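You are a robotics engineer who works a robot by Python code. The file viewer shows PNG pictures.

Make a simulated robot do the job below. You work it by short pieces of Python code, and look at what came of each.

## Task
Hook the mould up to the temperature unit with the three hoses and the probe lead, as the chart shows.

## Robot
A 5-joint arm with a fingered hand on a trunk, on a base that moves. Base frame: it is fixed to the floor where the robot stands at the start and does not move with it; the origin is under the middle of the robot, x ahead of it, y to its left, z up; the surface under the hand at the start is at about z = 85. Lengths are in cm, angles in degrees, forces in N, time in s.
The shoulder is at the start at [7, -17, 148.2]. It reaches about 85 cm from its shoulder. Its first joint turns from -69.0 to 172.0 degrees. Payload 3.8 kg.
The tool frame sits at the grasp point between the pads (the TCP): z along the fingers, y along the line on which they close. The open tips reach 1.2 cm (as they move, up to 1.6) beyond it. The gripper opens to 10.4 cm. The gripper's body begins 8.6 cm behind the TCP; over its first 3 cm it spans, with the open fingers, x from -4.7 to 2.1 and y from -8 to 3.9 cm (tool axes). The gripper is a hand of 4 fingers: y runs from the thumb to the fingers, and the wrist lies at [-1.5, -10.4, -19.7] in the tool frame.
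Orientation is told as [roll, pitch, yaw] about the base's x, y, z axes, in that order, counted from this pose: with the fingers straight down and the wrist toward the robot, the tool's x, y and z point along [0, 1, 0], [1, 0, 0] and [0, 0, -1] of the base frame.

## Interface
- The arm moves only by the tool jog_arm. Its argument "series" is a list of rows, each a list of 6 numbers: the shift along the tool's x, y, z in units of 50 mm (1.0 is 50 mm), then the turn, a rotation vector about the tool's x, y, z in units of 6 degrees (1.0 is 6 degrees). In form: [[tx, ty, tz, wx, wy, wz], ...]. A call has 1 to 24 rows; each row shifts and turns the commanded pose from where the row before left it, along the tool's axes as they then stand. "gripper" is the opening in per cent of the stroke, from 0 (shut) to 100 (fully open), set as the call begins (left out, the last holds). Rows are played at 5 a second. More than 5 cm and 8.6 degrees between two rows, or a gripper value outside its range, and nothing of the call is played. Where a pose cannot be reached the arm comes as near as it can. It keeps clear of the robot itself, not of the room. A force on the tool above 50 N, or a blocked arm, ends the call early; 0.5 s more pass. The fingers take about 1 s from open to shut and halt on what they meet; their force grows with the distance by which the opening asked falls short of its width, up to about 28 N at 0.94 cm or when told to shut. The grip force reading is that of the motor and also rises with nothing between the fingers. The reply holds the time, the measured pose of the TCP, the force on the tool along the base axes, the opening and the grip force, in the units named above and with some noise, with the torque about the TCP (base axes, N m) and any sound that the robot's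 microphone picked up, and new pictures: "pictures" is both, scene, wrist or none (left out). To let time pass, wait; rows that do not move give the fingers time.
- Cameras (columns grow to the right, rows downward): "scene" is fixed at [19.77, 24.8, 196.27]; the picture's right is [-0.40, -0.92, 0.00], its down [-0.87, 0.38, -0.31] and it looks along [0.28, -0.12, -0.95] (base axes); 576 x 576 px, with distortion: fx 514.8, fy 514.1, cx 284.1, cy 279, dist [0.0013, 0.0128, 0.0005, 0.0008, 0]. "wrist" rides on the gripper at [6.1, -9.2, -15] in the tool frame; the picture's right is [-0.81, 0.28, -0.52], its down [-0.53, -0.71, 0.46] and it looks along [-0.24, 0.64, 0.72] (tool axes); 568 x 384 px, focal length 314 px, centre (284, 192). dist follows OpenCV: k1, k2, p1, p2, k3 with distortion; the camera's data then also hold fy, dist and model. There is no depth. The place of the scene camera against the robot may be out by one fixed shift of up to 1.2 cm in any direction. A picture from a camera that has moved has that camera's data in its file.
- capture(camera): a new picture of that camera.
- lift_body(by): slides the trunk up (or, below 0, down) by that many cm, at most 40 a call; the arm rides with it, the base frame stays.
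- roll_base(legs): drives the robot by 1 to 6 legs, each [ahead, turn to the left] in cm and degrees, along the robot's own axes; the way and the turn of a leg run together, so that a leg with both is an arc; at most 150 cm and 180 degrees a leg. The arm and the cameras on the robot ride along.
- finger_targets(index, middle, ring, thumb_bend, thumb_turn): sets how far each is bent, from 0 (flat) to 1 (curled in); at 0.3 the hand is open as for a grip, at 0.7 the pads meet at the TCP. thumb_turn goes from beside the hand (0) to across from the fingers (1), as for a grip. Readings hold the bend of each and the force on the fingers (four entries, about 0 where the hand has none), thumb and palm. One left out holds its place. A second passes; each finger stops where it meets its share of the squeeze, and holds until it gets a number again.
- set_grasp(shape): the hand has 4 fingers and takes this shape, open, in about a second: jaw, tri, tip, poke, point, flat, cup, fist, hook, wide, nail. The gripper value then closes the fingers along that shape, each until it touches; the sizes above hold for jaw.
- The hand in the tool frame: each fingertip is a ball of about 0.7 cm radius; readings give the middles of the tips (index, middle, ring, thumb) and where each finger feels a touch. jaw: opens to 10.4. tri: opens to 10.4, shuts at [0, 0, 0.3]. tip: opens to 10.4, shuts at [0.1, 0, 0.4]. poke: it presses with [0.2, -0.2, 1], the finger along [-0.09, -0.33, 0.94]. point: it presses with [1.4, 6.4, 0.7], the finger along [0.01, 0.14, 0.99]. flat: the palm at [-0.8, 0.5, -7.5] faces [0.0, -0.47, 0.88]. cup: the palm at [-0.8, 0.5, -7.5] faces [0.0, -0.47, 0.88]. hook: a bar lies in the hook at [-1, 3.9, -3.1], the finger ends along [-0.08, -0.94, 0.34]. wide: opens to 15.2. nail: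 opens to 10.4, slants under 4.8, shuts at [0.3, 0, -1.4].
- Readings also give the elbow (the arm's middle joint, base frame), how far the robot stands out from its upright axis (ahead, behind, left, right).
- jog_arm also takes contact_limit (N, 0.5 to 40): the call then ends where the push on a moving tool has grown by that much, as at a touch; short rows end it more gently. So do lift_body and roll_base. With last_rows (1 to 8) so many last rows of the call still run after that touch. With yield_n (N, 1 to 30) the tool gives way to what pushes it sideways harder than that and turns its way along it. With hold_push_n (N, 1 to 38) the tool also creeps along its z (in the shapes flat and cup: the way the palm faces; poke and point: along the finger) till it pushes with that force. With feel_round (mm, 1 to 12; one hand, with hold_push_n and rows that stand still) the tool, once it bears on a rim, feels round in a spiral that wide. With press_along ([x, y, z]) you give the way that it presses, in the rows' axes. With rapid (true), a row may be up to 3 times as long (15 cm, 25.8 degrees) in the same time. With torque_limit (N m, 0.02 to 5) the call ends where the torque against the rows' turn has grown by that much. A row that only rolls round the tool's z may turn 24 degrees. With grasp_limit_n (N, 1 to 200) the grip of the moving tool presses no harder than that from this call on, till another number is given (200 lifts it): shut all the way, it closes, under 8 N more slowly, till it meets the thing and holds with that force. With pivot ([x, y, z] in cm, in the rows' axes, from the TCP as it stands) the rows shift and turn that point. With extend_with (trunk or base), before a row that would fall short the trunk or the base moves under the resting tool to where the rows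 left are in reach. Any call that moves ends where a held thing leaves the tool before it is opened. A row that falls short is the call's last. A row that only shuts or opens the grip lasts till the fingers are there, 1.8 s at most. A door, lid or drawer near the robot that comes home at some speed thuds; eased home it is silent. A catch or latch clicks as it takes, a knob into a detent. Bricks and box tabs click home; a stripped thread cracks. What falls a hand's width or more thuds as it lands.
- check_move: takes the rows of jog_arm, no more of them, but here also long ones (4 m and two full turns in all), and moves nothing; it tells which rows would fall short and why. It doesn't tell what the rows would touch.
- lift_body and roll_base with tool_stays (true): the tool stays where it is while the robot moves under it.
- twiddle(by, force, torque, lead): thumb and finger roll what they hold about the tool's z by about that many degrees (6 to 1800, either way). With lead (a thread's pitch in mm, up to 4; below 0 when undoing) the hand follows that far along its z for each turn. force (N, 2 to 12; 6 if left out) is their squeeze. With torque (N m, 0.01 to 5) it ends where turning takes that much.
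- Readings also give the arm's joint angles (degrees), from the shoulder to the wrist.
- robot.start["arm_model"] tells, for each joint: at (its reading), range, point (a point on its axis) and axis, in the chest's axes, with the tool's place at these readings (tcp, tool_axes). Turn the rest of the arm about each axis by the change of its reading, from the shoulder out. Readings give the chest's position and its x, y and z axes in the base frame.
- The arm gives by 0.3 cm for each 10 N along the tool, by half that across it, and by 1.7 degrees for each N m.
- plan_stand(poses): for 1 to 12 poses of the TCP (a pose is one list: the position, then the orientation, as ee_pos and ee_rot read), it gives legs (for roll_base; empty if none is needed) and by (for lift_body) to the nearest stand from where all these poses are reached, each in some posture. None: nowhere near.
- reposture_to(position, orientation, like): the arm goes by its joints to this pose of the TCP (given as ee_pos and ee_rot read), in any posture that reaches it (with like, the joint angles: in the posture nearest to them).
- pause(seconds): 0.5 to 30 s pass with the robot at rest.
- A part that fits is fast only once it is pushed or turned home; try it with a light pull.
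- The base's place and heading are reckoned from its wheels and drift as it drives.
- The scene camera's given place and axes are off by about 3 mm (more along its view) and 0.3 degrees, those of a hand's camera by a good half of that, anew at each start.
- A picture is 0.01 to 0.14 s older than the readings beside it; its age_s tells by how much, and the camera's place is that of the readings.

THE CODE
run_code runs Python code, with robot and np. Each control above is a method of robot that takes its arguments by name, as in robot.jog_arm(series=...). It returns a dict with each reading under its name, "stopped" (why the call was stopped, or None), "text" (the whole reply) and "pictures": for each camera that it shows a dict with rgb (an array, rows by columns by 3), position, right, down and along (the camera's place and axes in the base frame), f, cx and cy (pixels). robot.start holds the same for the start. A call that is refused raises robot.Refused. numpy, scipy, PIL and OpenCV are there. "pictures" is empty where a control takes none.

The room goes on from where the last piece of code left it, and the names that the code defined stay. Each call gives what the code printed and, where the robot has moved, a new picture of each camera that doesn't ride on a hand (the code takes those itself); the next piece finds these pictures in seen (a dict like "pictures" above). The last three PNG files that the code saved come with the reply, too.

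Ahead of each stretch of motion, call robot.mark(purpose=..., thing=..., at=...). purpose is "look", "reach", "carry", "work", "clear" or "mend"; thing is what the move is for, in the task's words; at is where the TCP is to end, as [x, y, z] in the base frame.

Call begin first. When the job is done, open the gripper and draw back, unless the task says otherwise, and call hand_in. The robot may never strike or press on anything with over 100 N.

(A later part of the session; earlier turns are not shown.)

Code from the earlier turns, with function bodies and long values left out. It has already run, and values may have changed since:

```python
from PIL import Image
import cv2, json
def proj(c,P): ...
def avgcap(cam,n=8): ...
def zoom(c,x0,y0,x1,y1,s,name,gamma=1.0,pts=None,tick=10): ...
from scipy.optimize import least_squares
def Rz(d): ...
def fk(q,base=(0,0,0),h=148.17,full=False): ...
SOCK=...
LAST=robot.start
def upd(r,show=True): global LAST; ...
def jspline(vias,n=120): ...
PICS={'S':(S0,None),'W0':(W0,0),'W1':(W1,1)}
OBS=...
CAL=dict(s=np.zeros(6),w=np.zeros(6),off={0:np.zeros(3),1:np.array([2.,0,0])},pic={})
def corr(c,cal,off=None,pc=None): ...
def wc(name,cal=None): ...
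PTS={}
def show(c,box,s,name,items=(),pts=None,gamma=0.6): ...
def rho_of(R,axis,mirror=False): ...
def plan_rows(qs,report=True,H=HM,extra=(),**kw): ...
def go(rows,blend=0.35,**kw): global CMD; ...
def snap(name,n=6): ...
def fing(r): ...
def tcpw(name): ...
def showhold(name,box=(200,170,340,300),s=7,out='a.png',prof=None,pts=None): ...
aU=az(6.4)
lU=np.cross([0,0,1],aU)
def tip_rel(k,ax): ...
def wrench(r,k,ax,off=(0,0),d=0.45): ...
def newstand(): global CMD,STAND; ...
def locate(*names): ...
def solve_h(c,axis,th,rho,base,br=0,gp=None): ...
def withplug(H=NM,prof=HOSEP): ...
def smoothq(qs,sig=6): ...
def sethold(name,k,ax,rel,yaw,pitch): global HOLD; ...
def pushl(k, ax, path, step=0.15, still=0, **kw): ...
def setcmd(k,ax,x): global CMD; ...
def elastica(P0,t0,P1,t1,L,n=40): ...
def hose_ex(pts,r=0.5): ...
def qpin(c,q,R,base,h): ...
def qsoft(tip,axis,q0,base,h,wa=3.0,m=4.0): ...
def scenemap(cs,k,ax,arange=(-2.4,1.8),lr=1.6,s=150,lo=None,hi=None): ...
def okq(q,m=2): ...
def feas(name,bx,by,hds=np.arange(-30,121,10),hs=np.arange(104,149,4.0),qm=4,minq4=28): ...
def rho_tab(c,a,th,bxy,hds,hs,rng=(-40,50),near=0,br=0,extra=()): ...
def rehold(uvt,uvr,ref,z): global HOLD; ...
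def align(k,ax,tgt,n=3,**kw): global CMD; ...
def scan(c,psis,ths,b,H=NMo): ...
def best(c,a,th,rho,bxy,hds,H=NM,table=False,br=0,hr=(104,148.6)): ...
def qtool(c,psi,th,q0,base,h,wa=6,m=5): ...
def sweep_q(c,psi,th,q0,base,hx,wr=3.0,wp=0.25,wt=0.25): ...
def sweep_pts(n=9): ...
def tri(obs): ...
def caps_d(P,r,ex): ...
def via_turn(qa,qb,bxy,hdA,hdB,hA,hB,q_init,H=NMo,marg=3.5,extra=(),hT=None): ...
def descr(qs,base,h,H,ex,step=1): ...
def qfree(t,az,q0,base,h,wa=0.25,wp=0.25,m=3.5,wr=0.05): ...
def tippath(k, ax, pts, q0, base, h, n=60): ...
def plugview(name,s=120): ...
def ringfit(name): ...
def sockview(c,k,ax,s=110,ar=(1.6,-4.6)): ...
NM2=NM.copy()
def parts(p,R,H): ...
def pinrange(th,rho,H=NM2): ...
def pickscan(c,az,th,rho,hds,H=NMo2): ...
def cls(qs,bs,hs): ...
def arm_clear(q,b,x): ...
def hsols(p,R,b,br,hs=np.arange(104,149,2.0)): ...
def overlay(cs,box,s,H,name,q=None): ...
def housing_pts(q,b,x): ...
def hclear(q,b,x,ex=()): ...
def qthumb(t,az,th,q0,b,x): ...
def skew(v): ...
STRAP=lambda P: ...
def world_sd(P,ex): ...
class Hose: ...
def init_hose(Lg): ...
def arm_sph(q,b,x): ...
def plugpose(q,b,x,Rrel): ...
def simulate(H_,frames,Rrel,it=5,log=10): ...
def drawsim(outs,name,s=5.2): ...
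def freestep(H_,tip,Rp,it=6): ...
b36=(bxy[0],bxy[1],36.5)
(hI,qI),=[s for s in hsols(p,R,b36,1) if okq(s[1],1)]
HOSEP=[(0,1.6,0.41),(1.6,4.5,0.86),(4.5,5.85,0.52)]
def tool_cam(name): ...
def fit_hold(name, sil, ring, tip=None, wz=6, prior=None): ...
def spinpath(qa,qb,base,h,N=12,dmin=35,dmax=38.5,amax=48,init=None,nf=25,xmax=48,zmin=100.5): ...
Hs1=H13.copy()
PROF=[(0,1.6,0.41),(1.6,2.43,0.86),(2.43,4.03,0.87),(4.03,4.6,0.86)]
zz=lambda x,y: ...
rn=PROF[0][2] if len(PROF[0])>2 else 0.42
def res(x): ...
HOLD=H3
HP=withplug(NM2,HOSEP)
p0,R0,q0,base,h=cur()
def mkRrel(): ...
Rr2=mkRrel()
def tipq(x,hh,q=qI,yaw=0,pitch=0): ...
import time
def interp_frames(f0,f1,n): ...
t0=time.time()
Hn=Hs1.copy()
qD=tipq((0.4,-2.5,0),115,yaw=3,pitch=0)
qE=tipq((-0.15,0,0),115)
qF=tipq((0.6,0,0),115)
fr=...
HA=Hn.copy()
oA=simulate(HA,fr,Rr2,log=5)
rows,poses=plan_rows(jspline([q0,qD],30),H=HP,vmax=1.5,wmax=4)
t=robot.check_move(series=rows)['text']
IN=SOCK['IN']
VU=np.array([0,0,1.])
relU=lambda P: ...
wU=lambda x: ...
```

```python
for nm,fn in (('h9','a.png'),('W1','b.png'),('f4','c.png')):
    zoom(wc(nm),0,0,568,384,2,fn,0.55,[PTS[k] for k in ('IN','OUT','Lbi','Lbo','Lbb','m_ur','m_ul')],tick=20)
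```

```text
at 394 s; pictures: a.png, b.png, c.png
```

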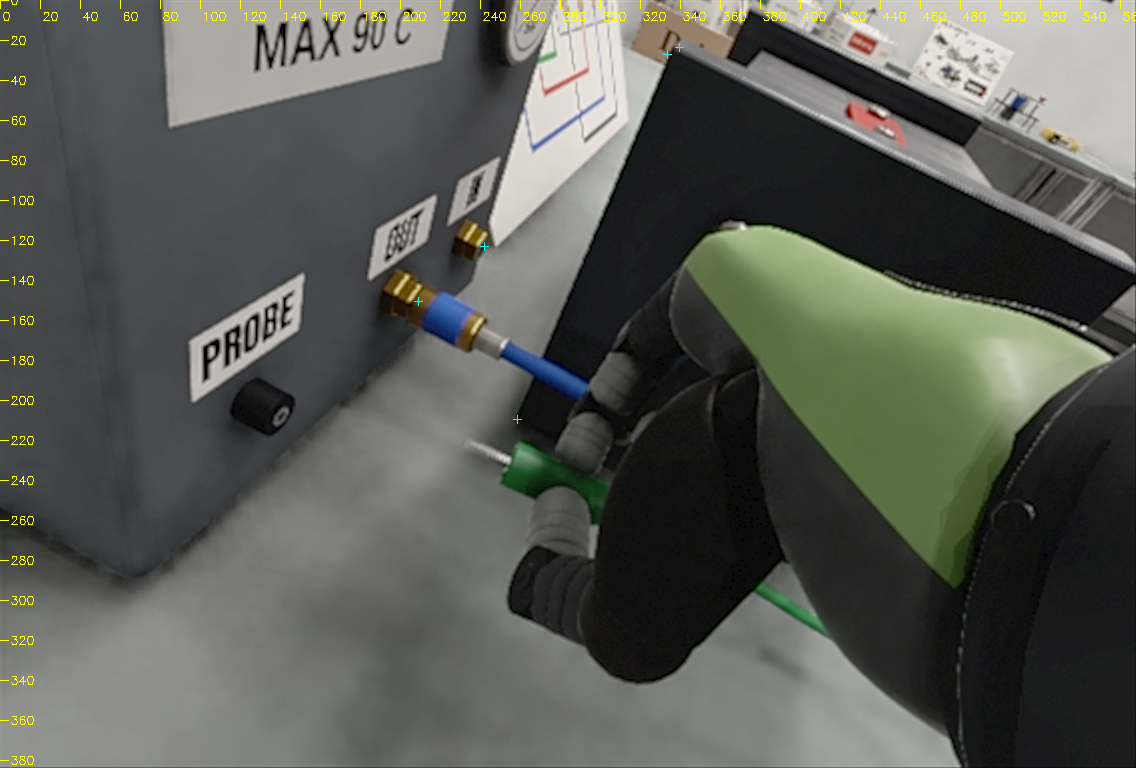

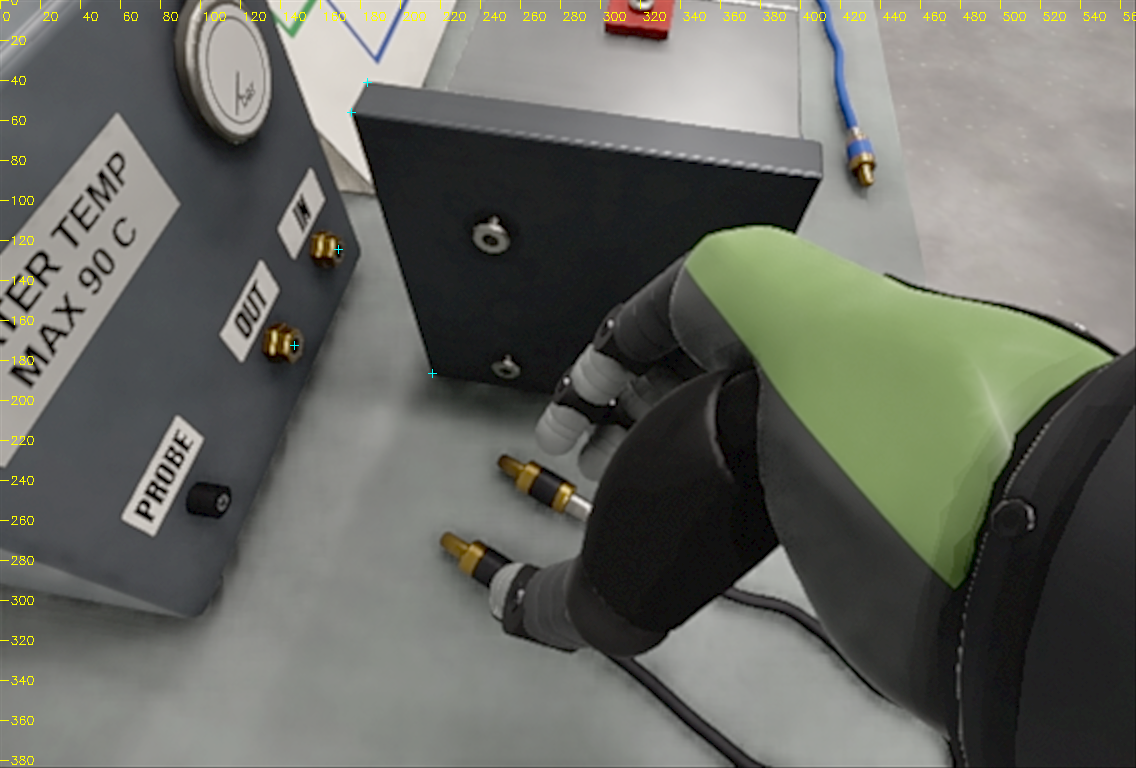

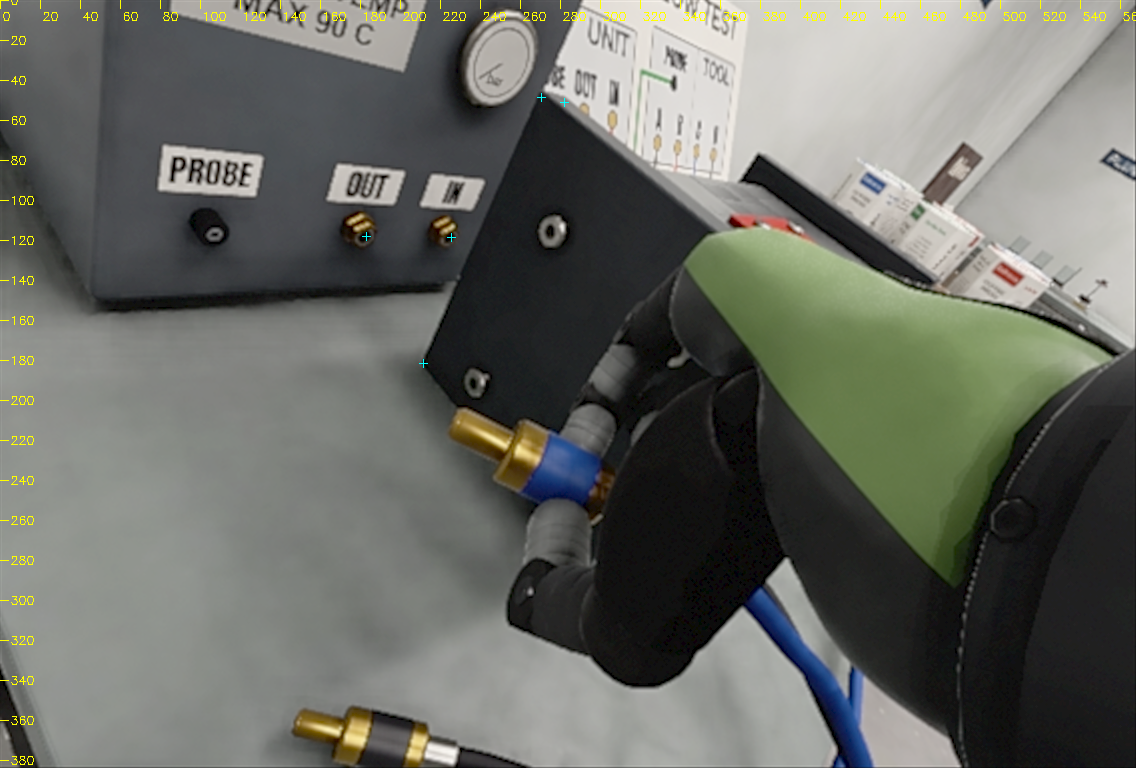

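```python
from scipy.ndimage import map_coordinates, gaussian_filter
# geometry parameters, all in the IN frame (a,l,v)
G0=dict(af=1.2,lr=-4.25,ll=19.25,vt=16.0,vb=-5.95,r=0.35,uy=0.0, ma=-5.23,ml=3.27,my=-0.7,pt=11.93,pw=1.8,bb=1.95,bt=10.15,pl=13.85,mw=27.7,zt=-6.11,plen=17.0)
def edges(G):
    Ru=Rz(G['uy']); r=G['r']; U=lambda *p:np.array(p)@Ru.T
    Rm=Rz(G['my']); M=lambda x,y,z:np.array([G['ma'],G['ml'],0])+Rm@np.array([x,y,z])
    af,lr,ll,vt,vb=G['af']+r,G['lr']+r,G['ll']-r,G['vt']-r,G['vb']+r; cu=U(10,7,5)
    E=dict(U_fr=(U(af,lr,vb),U(af,lr,vt),r),U_fl=(U(af,ll,vb),U(af,ll,vt),r),U_ft=(U(af,lr,vt),U(af,ll,vt),r),U_rb=(U(af,lr,vb),U(20,lr,vb),r),U_fb=(U(af,lr,vb),U(af,ll,vb),r),U_rt=(U(af,lr,vt),U(20,lr,vt),r),U_lt=(U(af,ll,vt),U(20,ll,vt),r),
      P_bo=(M(0,0,G['zt']),M(0,0,G['pt']),0),P_to=(M(0,0,G['pt']),M(-G['plen'],0,G['pt']),0),P_ti=(M(0,-G['pw'],G['pt']),M(-G['plen'],-G['pw'],G['pt']),0),P_tb=(M(0,0,G['pt']),M(0,-G['pw'],G['pt']),0),
      B_tb=(M(-G['bb'],-G['pw'],G['bt']),M(-G['bb'],-G['mw']+G['pw'],G['bt']),0),B_pv=(M(-G['bb'],-G['pl'],G['zt']),M(-G['bb'],-G['pl'],G['bt']),0),B_ph=(M(-G['bb'],-G['pl'],G['bt']),M(-G['plen'],-G['pl'],G['bt']),0),
      B_tl=(M(-G['bb'],-G['pw'],G['bt']),M(-G['plen'],-G['pw'],G['bt']),0),B_bb=(M(-G['bb'],-G['pw'],G['zt']),M(-G['bb'],-G['mw']+G['pw'],G['zt']),0),
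      R_bi=(M(0,-G['mw']+G['pw'],G['zt']),M(0,-G['mw']+G['pw'],G['pt']),0),R_bo=(M(0,-G['mw'],G['zt']),M(0,-G['mw'],G['pt']),0),R_ti=(M(0,-G['mw']+G['pw'],G['pt']),M(-G['plen'],-G['mw']+G['pw'],G['pt']),0),R_tb=(M(0,-G['mw'],G['pt']),M(0,-G['mw']+G['pw'],G['pt']),0))
    return {k:(wU(a)[0],wU(b)[0],r_) for k,(a,b,r_) in E.items()},wU(cu)[0]
def edgepts(c,p,q,w=3.0,kind='e',n=14):
    g=gaussian_filter((c['rgb'].astype(float).mean(2)/255.)**2.2,0.6); p=np.array(p,float); q=np.array(q,float); d=(q-p)/np.linalg.norm(q-p); nn=np.array([-d[1],d[0]]); L=np.linalg.norm(q-p)/n
    S=np.arange(-w-1,w+1.01,0.1); prof=[]; C=[p+(q-p)*(i+0.5)/n for i in range(n)]
    g=gaussian_filter(c['rgb'].astype(float).mean(2),0.5)
    for cc in C:
        P=cc+S[:,None,None]*nn+np.linspace(-L/2,L/2,5)[None,:,None]*d; v=map_coordinates(g,[P[...,1],P[...,0]],order=3,mode='nearest').mean(1)
        prof.append(np.gradient(v) if kind=='e' else -(v-np.linspace(v[0],v[-1],len(v))))
    prof=np.array(prof)[:,10:-10]; S=S[10:-10]
    if kind=='e': m=prof.mean(0); prof=prof*np.sign(m[np.abs(m).argmax()])
    o=S[prof.argmax(1)]; t=np.arange(n); f=least_squares(lambda x:x[0]+x[1]*t-o,[np.median(o),0],loss='cauchy',f_scale=0.3); oo=f.x[0]+f.x[1]*t
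    return np.array([C[0]+nn*oo[0],C[-1]+nn*oo[-1]]),np.median(np.abs(f.fun))
def drawedges(c,G,s,name,box=None,obs=None,gam=0.55):
    H_,W_=c['rgb'].shape[:2]; x0,y0,x1,y1=box or (0,0,W_,H_); a=zoom(c,x0,y0,x1,y1,s,None,gam,tick=20); E,cu=edges(G); o=c['position']
    for k,(A,B,r_) in E.items():
        n=np.cross(A-o,B-A); n/=np.linalg.norm(n); n*=np.sign(n@(A-cu)); P=A+n*r_+np.linspace(0,1,40)[:,None]*(B-A); P=P[(P-o)@c['along']>1]
        if len(P)>1:
            for u in (proj(c,P)-[x0,y0])*s:
                if abs(u).max()<4000: cv2.circle(a,(int(round(u[0])),int(round(u[1]))),1,(0,255,255),-1)
    for k,uv in (obs or {}).items():
        for u in (uv-[x0,y0])*s: cv2.drawMarker(a,(int(round(u[0])),int(round(u[1]))),(255,0,255),cv2.MARKER_TILTED_CROSS,7,1)
    if name: Image.fromarray(a).save(name)
    return a
drawedges(wc('r_in1'),G0,2,'a.png'); drawedges(wc('r_mid3'),G0,3.5,'b.png',(80,20,380,310)); drawedges(wc('r_in0'),G0,2,'c.png')
print({k:list(OBS[k]) for k in ('S','W1','W2','W5','f4','f5','h9')})
```

```text
{'S': ['INtl', 'INtr', 'INbr', 'INbl', 'OUTtl', 'OUTtr', 'OUTbr', 'OUTbl', 'UPtl', 'UPtr', 'UPbr', 'UPbl', 'IN', 'OUT', 'UP', 'K1t', 'K2t', 'Lbo', 'Lbi', 'Lfi', 'Lfo', 'chb', 'B2t', 'R1t', 'R2t', 'R1f', 'R2f', 'chr', 'chk', 'chl', 'Atl', 'Abl', 'Atr', 'Abr', 'Btl', 'Bbl', 'Btr', 'Bbr', 'Ctl', 'Cbl', 'Ctr', 'Cbr', 'Dtl', 'Dbl', 'Dtr', 'Dbr', 'MPtl', 'MPbl', 'MPtr', 'MPbr', 'npl', 'Lfb', 'B1t', 'A', 'Rfb', 'G1t'], 'W1': ['INtl', 'INtr', 'INbr', 'INbl', 'OUTtl', 'OUTtr', 'OUTbr', 'OUTbl', 'UPtl', 'UPtr', 'UPbr', 'UPbl', 'IN', 'OUT', 'UP', 'K1t', 'K2t', 'Lbo', 'Lbi', 'Lfi', 'Lfo', 'chb', 'B2t', 'Lbb', 'bolt'], 'W2': ['INbl', 'INbr', 'IN', 'OUT', 'K1t', 'K2t', 'Lbb', 'bolt', 'chl'], 'W5': ['Lbb', 'bolt', 'IN', 'OUT', 'INbl', 'chl', 'K2t'], 'f4': ['UP', 'OUT',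 'IN', 'UPtl', 'UPtr', 'UPbl', 'UPbr', 'OUTtl', 'OUTtr', 'OUTbl', 'OUTbr', 'INtl', 'INtr', 'INbl', 'INbr', 'Lbb', 'Lbo', 'bolt'], 'f5': ['OUT', 'IN', 'OUTtl', 'OUTtr', 'OUTbl', 'OUTbr', 'INtl', 'INtr', 'INbl', 'UPtr', 'UPbr', 'bolt'], 'h9': ['UPtl', 'UPtr', 'UPbl', 'UPbr', 'OUTbl']}
at 394 s; pictures: a.png, b.png, c.png
```

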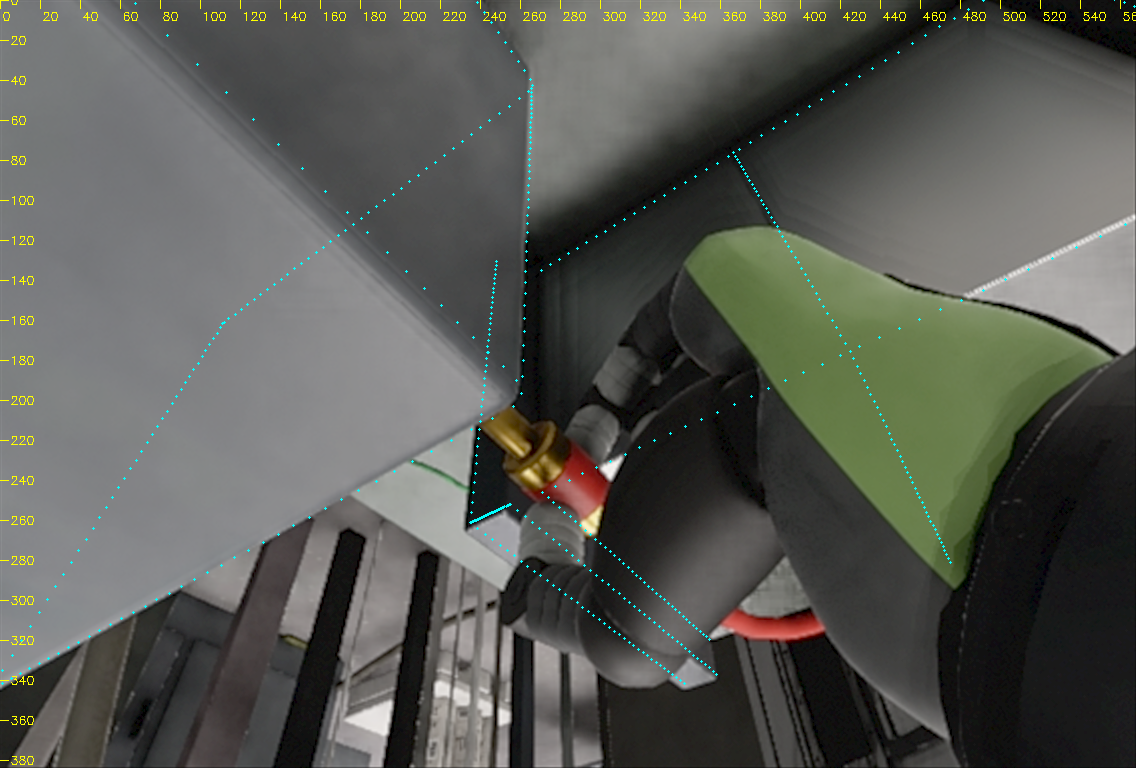

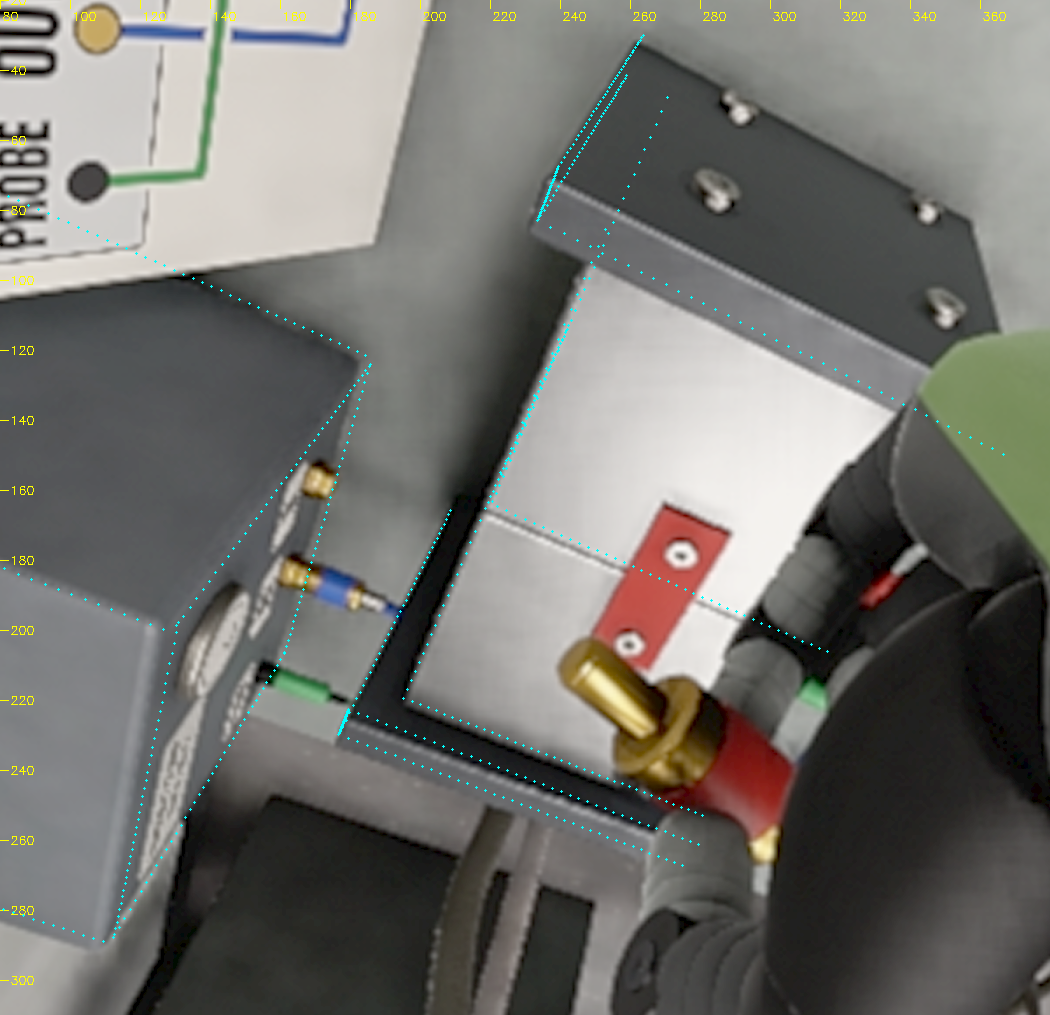

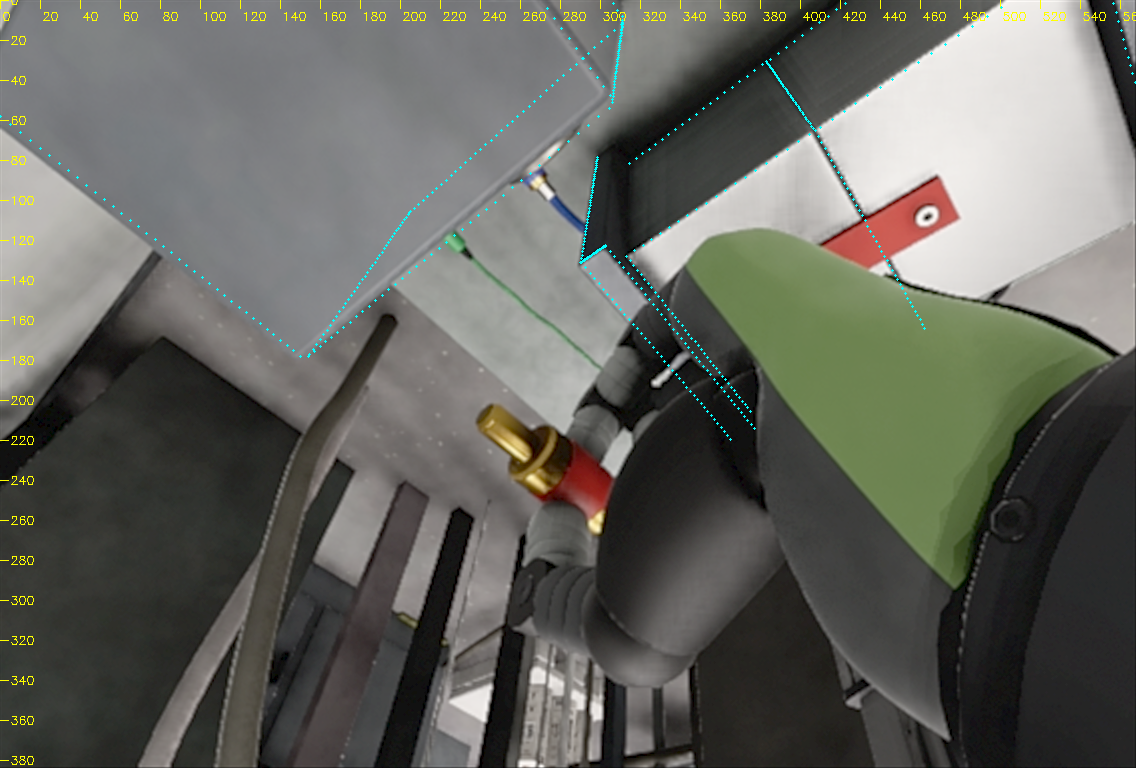

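```python
r=upd(robot.lift_body(by=-8,contact_limit=8)); CMD=None; fing(r); print(tip_rel('IN',aU)); wrench(r,'IN',aU)
c=snap('r_in2'); drawedges(c,G0,2,'b.png')
showhold('r_in2',(220,180,340,290),6,'a.png',PROF)
cs=corr(avgcap('scene',16),CAL['s']); zoom(cs,80,160,190,290,8,'c.png',0.55,[IN])
```

```text
t 399.9 stop None pos [71.57, 36.3, 97.19] rot [-38.5, 70.9, -101.0] F [1.7, -0.6, 2.9] gap 1.12 gf 28.2
   q [-58.4, 125.6, 66.5, 74.5, -119.1] base [10.85, 41.19, 35.8] chest [10.77, 41.35, 121.44]
   | touch: [[0.4, 0.92, -1.33], -, -, [0.48, -0.93, -1.52]]
  ff [25.2, 0.0, 0.1, 0.0, 28.0, 0.0] tips [0.32, 1.21, -1.46] [0.57, -1.38, -1.48] touch [[0.4, 0.92, -1.33], None, None, [0.48, -0.93, -1.52]] bend [0.74, 1.0, 1.0, 0.5, 1.0]
[ 0.5  -2.48  6.36]
  F [ 1.63 -0.76  2.9 ] M about hole [-0.05  0.36  0.08]
at 400 s; pictures: scene, b.png, a.png, c.png
```

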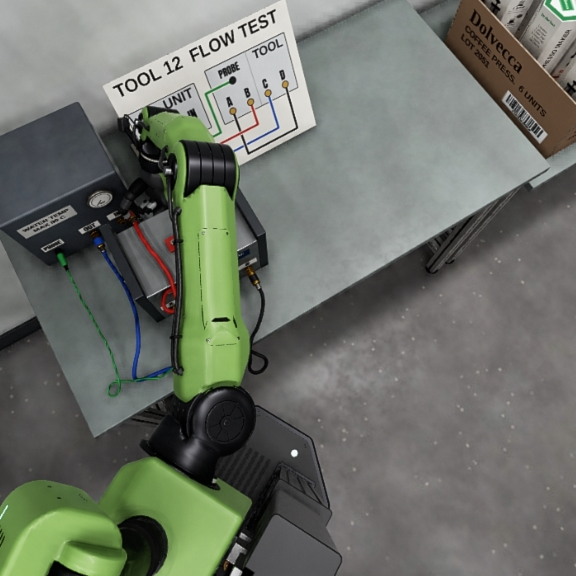

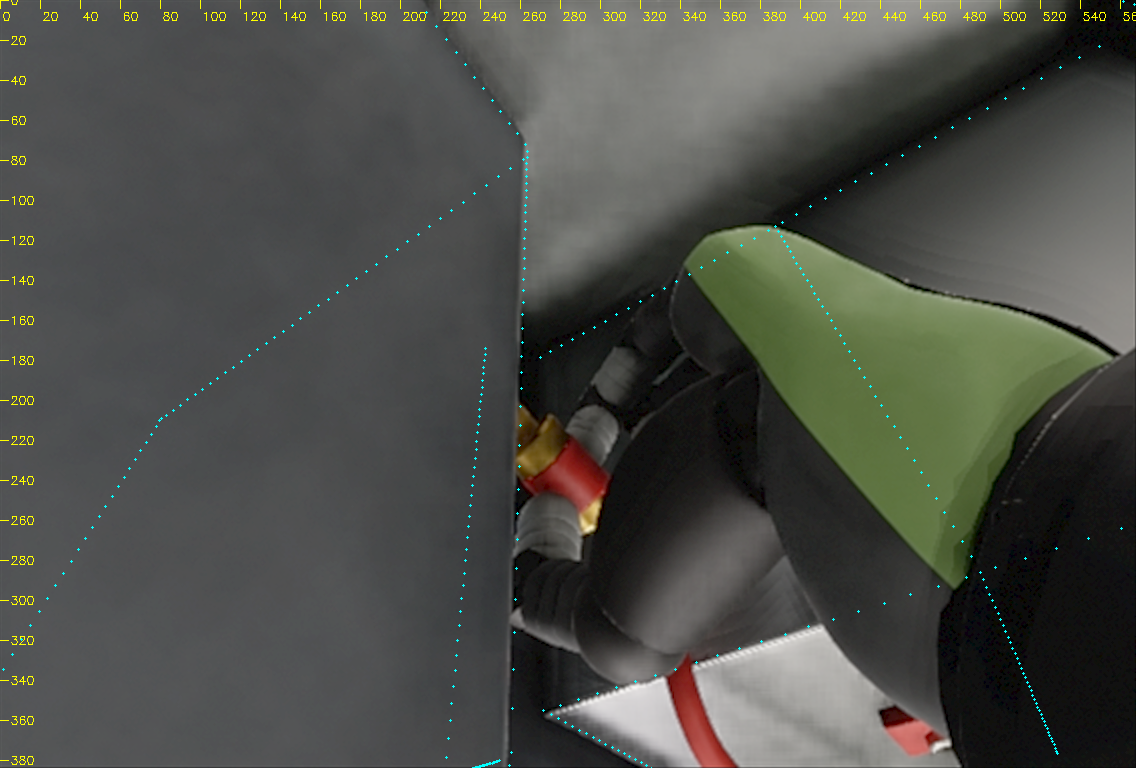

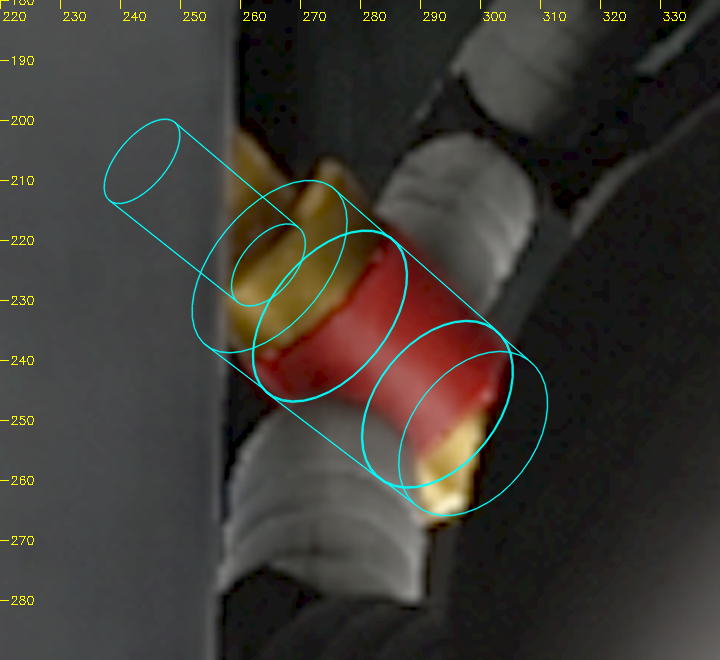

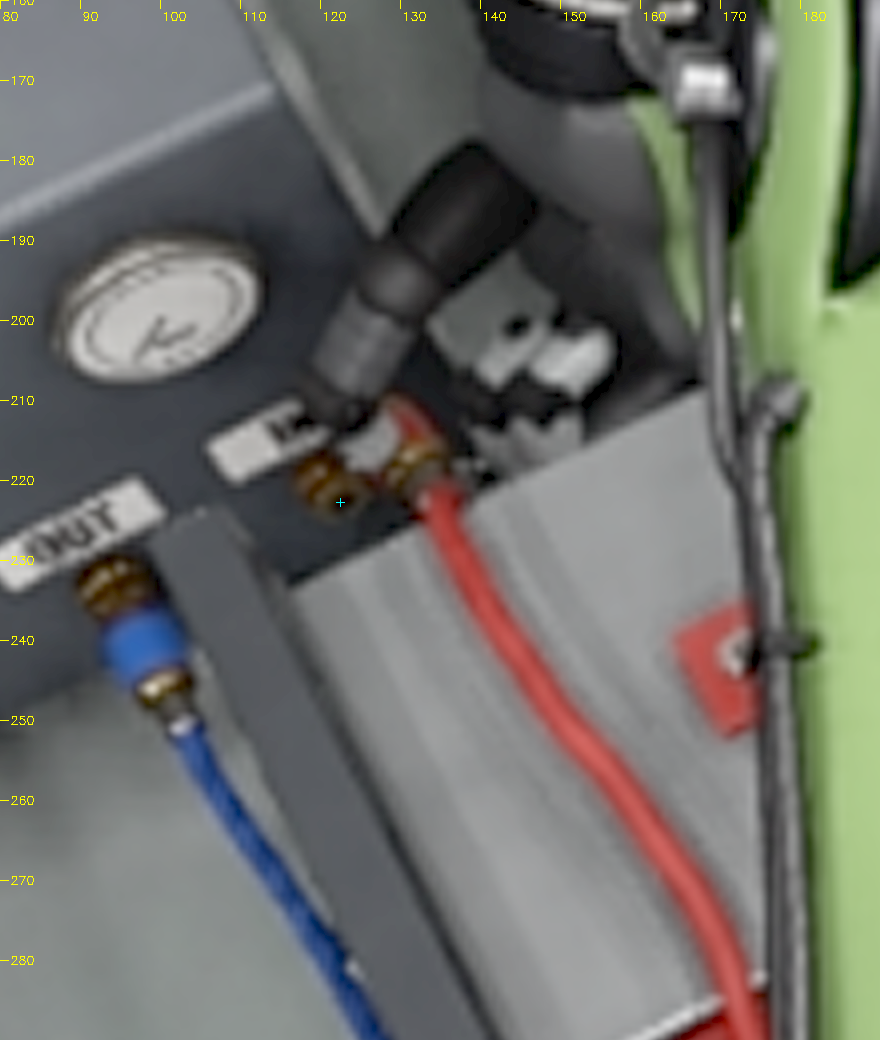

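```python
print(LAST['torque'])
c=snap('r_in2',24)
zoom(c,245,190,315,280,11,'b.png',0.5,tick=5)
sil=[(*zz(235,128),rn),(*zz(285,188),rn),(*zz(335,160),0.87),(*zz(380,210),0.87),(*zz(470,300),0.87),(*zz(235,345),0.87),(*zz(275,400),0.87)]
ring=[(*zz(258,358),2.43,0.87),(*zz(330,315),2.43,0.87),(*zz(378,250),2.43,0.87),(*zz(420,460),4.03,0.87),(*zz(485,408),4.03,0.87)]
H4=fit_hold('r_in2',sil,ring,None,wz=10,prior=[0.45,-0.03,-1.55]); print(H4); HOLD=H4
showhold('r_in2',(220,180,340,290),6,'a.png',PROF)
p,R=tcpw('r_in2'); print(relU(p+R@HOLD['tip']),(R@HOLD['ax'])@np.c_[aU,lU,VU])
show(cs,(100,185,160,240),16,'c.png',[(p+R@HOLD['tip'],R@HOLD['ax'],HOSEP)],[IN],0.5)
```

```text
[-0.07, 0.13, 0.02]
theta -10.9 yaw 9.2 station 3.69 dy -0.07 dn -0.09 res [ 0.03 -0.01  0.01  0.01  0.05 -0.    0.08  0.01  0.01 -0.03 -0.03  0.04]
{'tip': array([ 4.01,  0.49, -2.33]), 'ax': array([ 0.97,  0.16, -0.19])}
[[ 0.54 -2.26  5.52]] [ 0.95  0.11 -0.3 ]
at 400 s; pictures: b.png, a.png, c.png
```

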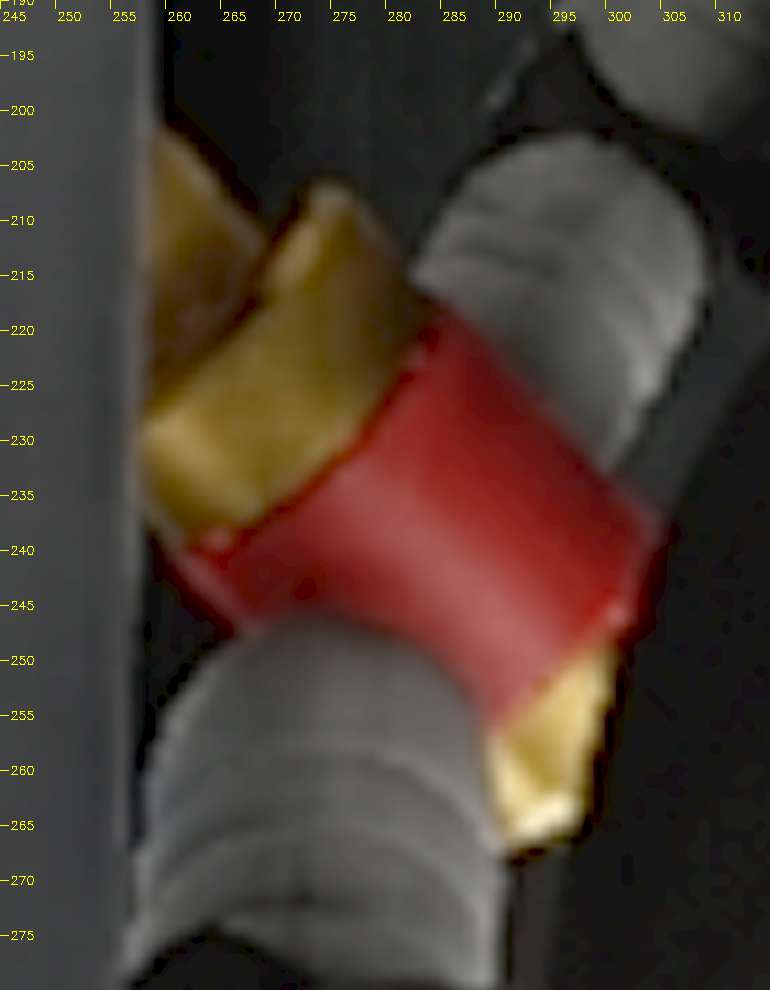

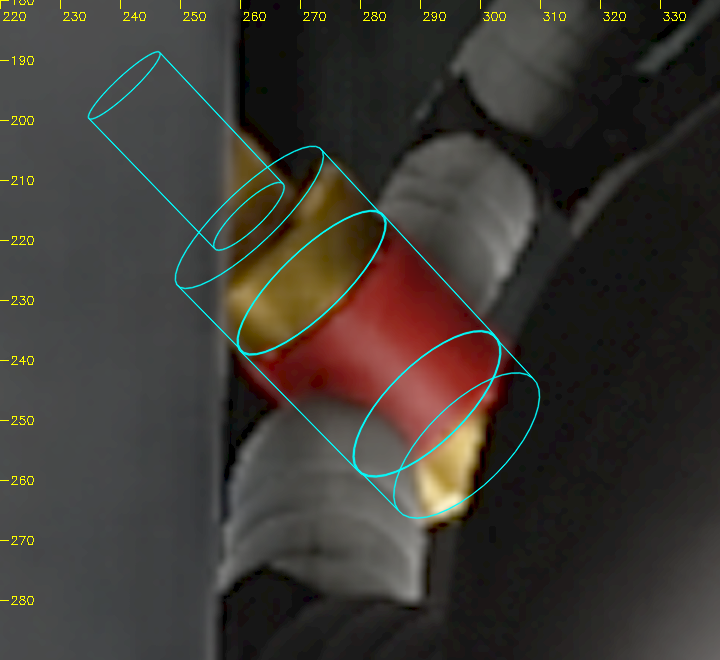

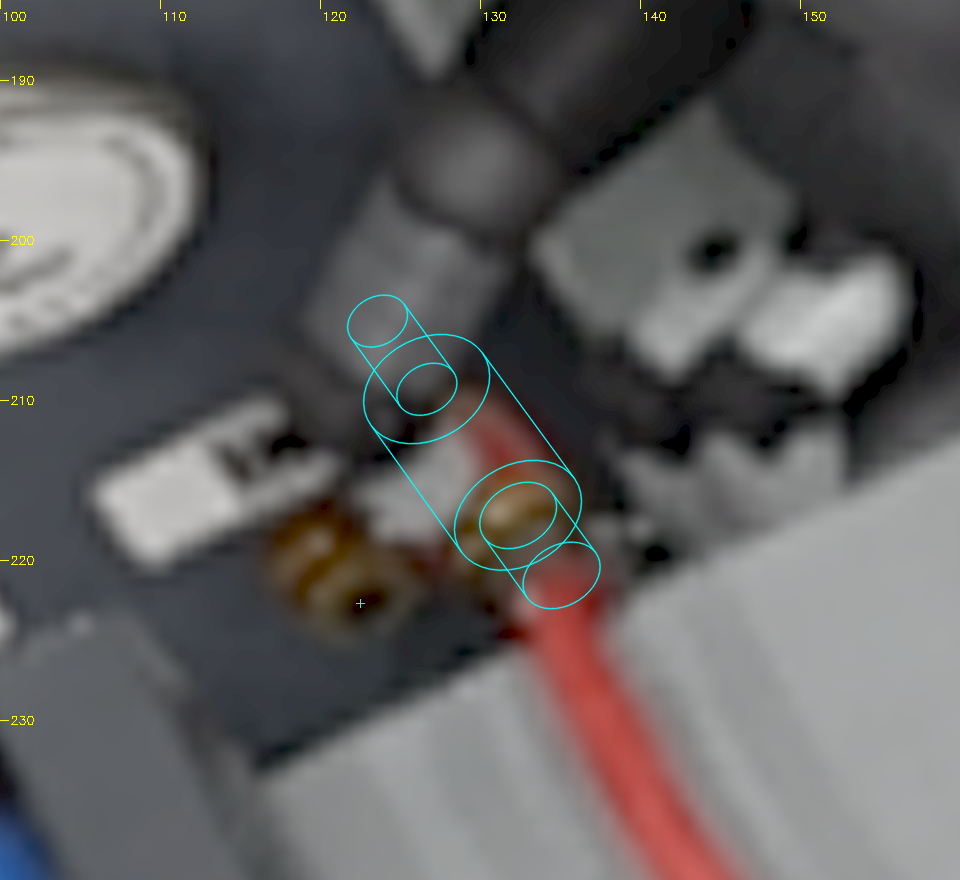

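```python
def camrel(q,hh):
    p,R=fk(q,base,hh); return relU(p+R@np.array([6.1,-9.2,-15]))[0]
def visa(cam,l=0):
    # largest a on the line l that the camera sees past the unit's corner
    if cam[0]<1.3: return 1.2
    return 1.32-(cam[0]-1.32)*(l+4.13)/(-4.13-cam[1])
def mkhold(th,yw,st=3.65,c0=(0.45,-0.08,-1.62)):
    ax=np.array([np.cos(np.radians(th))*np.cos(np.radians(yw)),np.sin(np.radians(yw)),np.sin(np.radians(th))*np.cos(np.radians(yw))]); return dict(tip=np.array(c0)+ax*st,ax=ax)
for th,yw in ((-11,9),(-15,8),(-15,12),(-7,10)):
  HOLD=mkhold(th,yw)
  for hh in (113,115,117,119,121):
    q=tipq((-0.15,0,0),hh); p,R=fk(q,base,hh); cm=camrel(q,hh)
    print(th,yw,hh,q.round(0),'rho %.0f'%rho_of(R,R@HOLD['ax']),parts(p,R,NM2)[0],'arm %.1f hous %.1f'%(arm_clear(q,base,hh),hclear(q,base,hh)),'cam',cm.round(1),'vis %.2f'%visa(cm))
HOLD=H4
print(NM2.round(1))
```

```text
-11 9 113 [ -41.  108.   86.   53. -127.] rho -89 [ 1.01  0.59 -0.48  1.88  4.98  6.02  1.27] arm -1.8 hous -1.8 cam [  2.8 -12.2  10.1] vis 0.57
-11 9 115 [ -45.  110.   86.   49. -127.] rho -85 [ 0.91  1.37 -0.49  1.94  4.81  6.13  1.48] arm -0.5 hous -0.5 cam [  2.8 -11.4  11. ] vis 0.49
-11 9 117 [ -48.  113.   87.   46. -127.] rho -80 [ 0.82  2.33 -0.5   1.99  4.55  6.27  1.72] arm 0.5 hous -0.0 cam [  2.8 -10.5  11.9] vis 0.38
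-11 9 119 [ -51.  116.   87.   43. -127.] rho -76 [ 0.59  3.58 -0.5   2.04  4.23  6.43  1.97] arm 1.3 hous -0.0 cam [ 2.8 -9.5 12.6] vis 0.21
-11 9 121 [ -54.  119.   87.   39. -126.] rho -71 [ 0.35  5.01 -0.51  2.07  3.87  6.59  2.25] arm 2.2 hous -0.0 cam [ 2.8 -8.5 13.3] vis -0.04
-15 8 113 [ -44.  112.   83.   56. -127.] rho -85 [0.96 1.92 0.3  1.57 4.66 5.47 1.43] arm -0.0 hous -0.3 cam [  3.8 -11.   10.8] vis -0.16
-15 8 115 [ -47.  115.   84.   53. -127.] rho -81 [0.88 2.65 0.3  1.62 4.42 5.82 1.62] arm 1.1 hous 0.8 cam [  3.8 -10.2  11.5] vis -0.34
-15 8 117 [ -50.  117.   84.   50. -127.] rho -77 [0.76 3.63 0.3  1.67 4.15 6.13 1.84] arm 2.1 hous 1.0 cam [ 3.8 -9.4 12.2] vis -0.59
-15 8 119 [ -53.  119.   84.   47. -127.] rho -73 [0.54 4.81 0.31 1.71 3.8  6.29 2.08] arm 2.8 hous 1.0 cam [ 3.8 -8.5 12.8] vis -0.98
-15 8 121 [ -57.  122.   84.   44. -126.] rho -69 [0.33 6.11 0.31 1.73 3.47 6.47 2.34] arm 3.5 hous 1.0 cam [ 3.8 -7.6 13.4] vis -1.59
-15 12 113 [ -43.  110.   85.   54. -131.] rho -86 [0.96 1.2  0.07 1.39 4.9  5.8  1.44] arm -1.0 hous -1.1 cam [  3.  -11.4  10.9] vis 0.34
-15 12 115 [ -46.  112.   85.   51. -131.] rho -82 [0.87 1.94 0.06 1.45 4.64 5.91 1.64] arm 0.3 hous 0.2 cam [  3.  -10.6  11.7] vis 0.22
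-15 12 117 [ -49.  115.   85.   47. -131.] rho -78 [0.75 2.92 0.05 1.5  4.34 6.04 1.86] arm 1.2 hous 0.5 cam [ 3.  -9.7 12.4] vis 0.05
-15 12 119 [ -52.  118.   85.   44. -131.] rho -74 [0.5  4.15 0.05 1.53 3.98 6.2  2.1 ] arm 2.0 hous 0.5 cam [ 3.  -8.7 13.1] vis -0.21
-15 12 121 [ -55.  120.   86.   41. -130.] rho -70 [0.26 5.52 0.04 1.56 3.63 6.38 2.36] arm 2.8 hous 0.5 cam [ 3.  -7.7 13.7] vis -0.63
-7 10 113 [ -39.  103.   88.   49. -127.] rho -93 [ 1.07 -0.36 -1.88  2.17  5.27  6.17  1.1 ] arm -3.6 hous -3.1 cam [  1.7 -13.3   9.3] vis 1.13
-7 10 115 [ -42.  106.   89.   46. -127.] rho -88 [ 0.96  0.46 -1.87  2.24  5.1   6.27  1.32] arm -1.9 hous -2.0 cam [  1.7 -12.5  10.4] vis 1.11
-7 10 117 [ -46.  109.   89.   42. -127.] rho -83 [ 0.84  1.41 -1.7   2.31  4.92  6.41  1.57] arm -1.3 hous -1.4 cam [  1.7 -11.5  11.4] vis 1.08
-7 10 119 [ -49.  112.   90.   39. -127.] rho -78 [ 0.66  2.64 -1.56  2.36  4.64  6.56  1.85] arm -0.2 hous -1.0 cam [  1.7 -10.5  12.4] vis 1.05
-7 10 121 [ -52.  115.   90.   35. -126.] rho -73 [ 0.37  4.17 -1.53  2.4   4.28  6.71  2.16] arm 1.0 hous -1.0 cam [ 1.7 -9.4 13.2] vis 0.99
[[  0.2   1.4  -1.5   0.7]
 [  0.3   2.1  -1.9   0.7]
 [  0.4   2.9  -2.4   0.8]
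 [  0.4   2.9  -2.4   0.8]
 [  0.5   3.4  -3.4   0.8]
 [  0.7   4.   -4.4   0.9]
 [  0.7   4.   -4.4   0.9]
 [  0.8   3.5  -5.3   1. ]
 [  1.    3.1  -6.3   1.1]
 [  1.1   2.6  -7.2   1.2]
 [ -0.9  -0.4  -5.    0.7]
 [ -0.9   0.4  -4.2   0.7]
 [ -0.9   1.2  -3.5   0.8]
 [ -0.9   1.2  -3.5   0.8]
 [ -1.    2.2  -3.8   0.8]
 [ -1.    3.1  -4.    0.9]
 [ -1.    3.1  -4.    0.9]
 [ -1.1   2.8  -5.6   1. ]
 [ -1.2   2.6  -7.2   1.2]
 [ -2.4  -0.4  -5.    0.7]
 [ -2.4   0.4  -4.2   0.7]
 [ -2.4   1.2  -3.5   0.8]
 [ -2.4   1.2  -3.5   0.8]
 [ -2.7   2.2  -3.8   0.8]
 [ -2.9   3.1  -4.    0.9]
 [ -2.9   3.1  -4.    0.9]
 [ -3.2   2.8  -5.6   1. ]
 [ -3.4   2.6  -7.2   1.2]
 [  0.2  -1.7  -1.5   0.8]
 [  0.2  -2.8  -1.8   0.9]
 [  0.2  -3.8  -2.2   1. ]
 [  0.2  -3.8  -2.2   1. ]
 [  0.3  -3.4  -3.8   1.2]
 [  0.4  -3.   -5.3   1.5]
 [  0.4  -3.   -5.3   1.5]
 [  0.4  -2.5  -6.8   2. ]
 [  0.5  -1.6  -7.5   1.8]
 [  0.2   1.9  -7.6   1.9]
 [  0.2   0.6  -8.5   1.9]
 [  0.2  -0.8  -9.4   1.9]
 [  0.2  -2.1 -10.4   2. ]
 [  0.2  -3.5 -11.3   2. ]
 [  0.2  -4.8 -12.2   2. ]
 [ -1.3   1.9  -7.6   1.9]
 [ -1.3   0.6  -8.5   1.9]
 [ -1.3  -0.8  -9.4   1.9]
 [ -1.3  -2.1 -10.4   2. ]
 [ -1.3  -3.5 -11.3   2. ]
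 [ -1.3  -4.8 -12.2   2. ]
 [ -2.8   1.9  -7.6   1.9]
 [ -2.8   0.6  -8.5   1.9]
 [ -2.8  -0.8  -9.4   1.9]
 [ -2.8  -2.1 -10.4   2. ]
 [ -2.8  -3.5 -11.3   2. ]
 [ -2.8  -4.8 -12.2   2. ]
 [ -1.5  -6.6 -14.6   3.6]
 [ -1.5  -8.5 -17.2   3.8]
 [ -1.5 -10.4 -19.7   4. ]
 [  6.2  -9.6 -15.5   1.8]
 [  4.7  -9.4 -16.    1.5]
 [  3.1  -9.2 -16.5   1.3]
 [  1.5  -9.  -17.    1. ]]
at 400 s; pictures: none, as the robot has not moved
```

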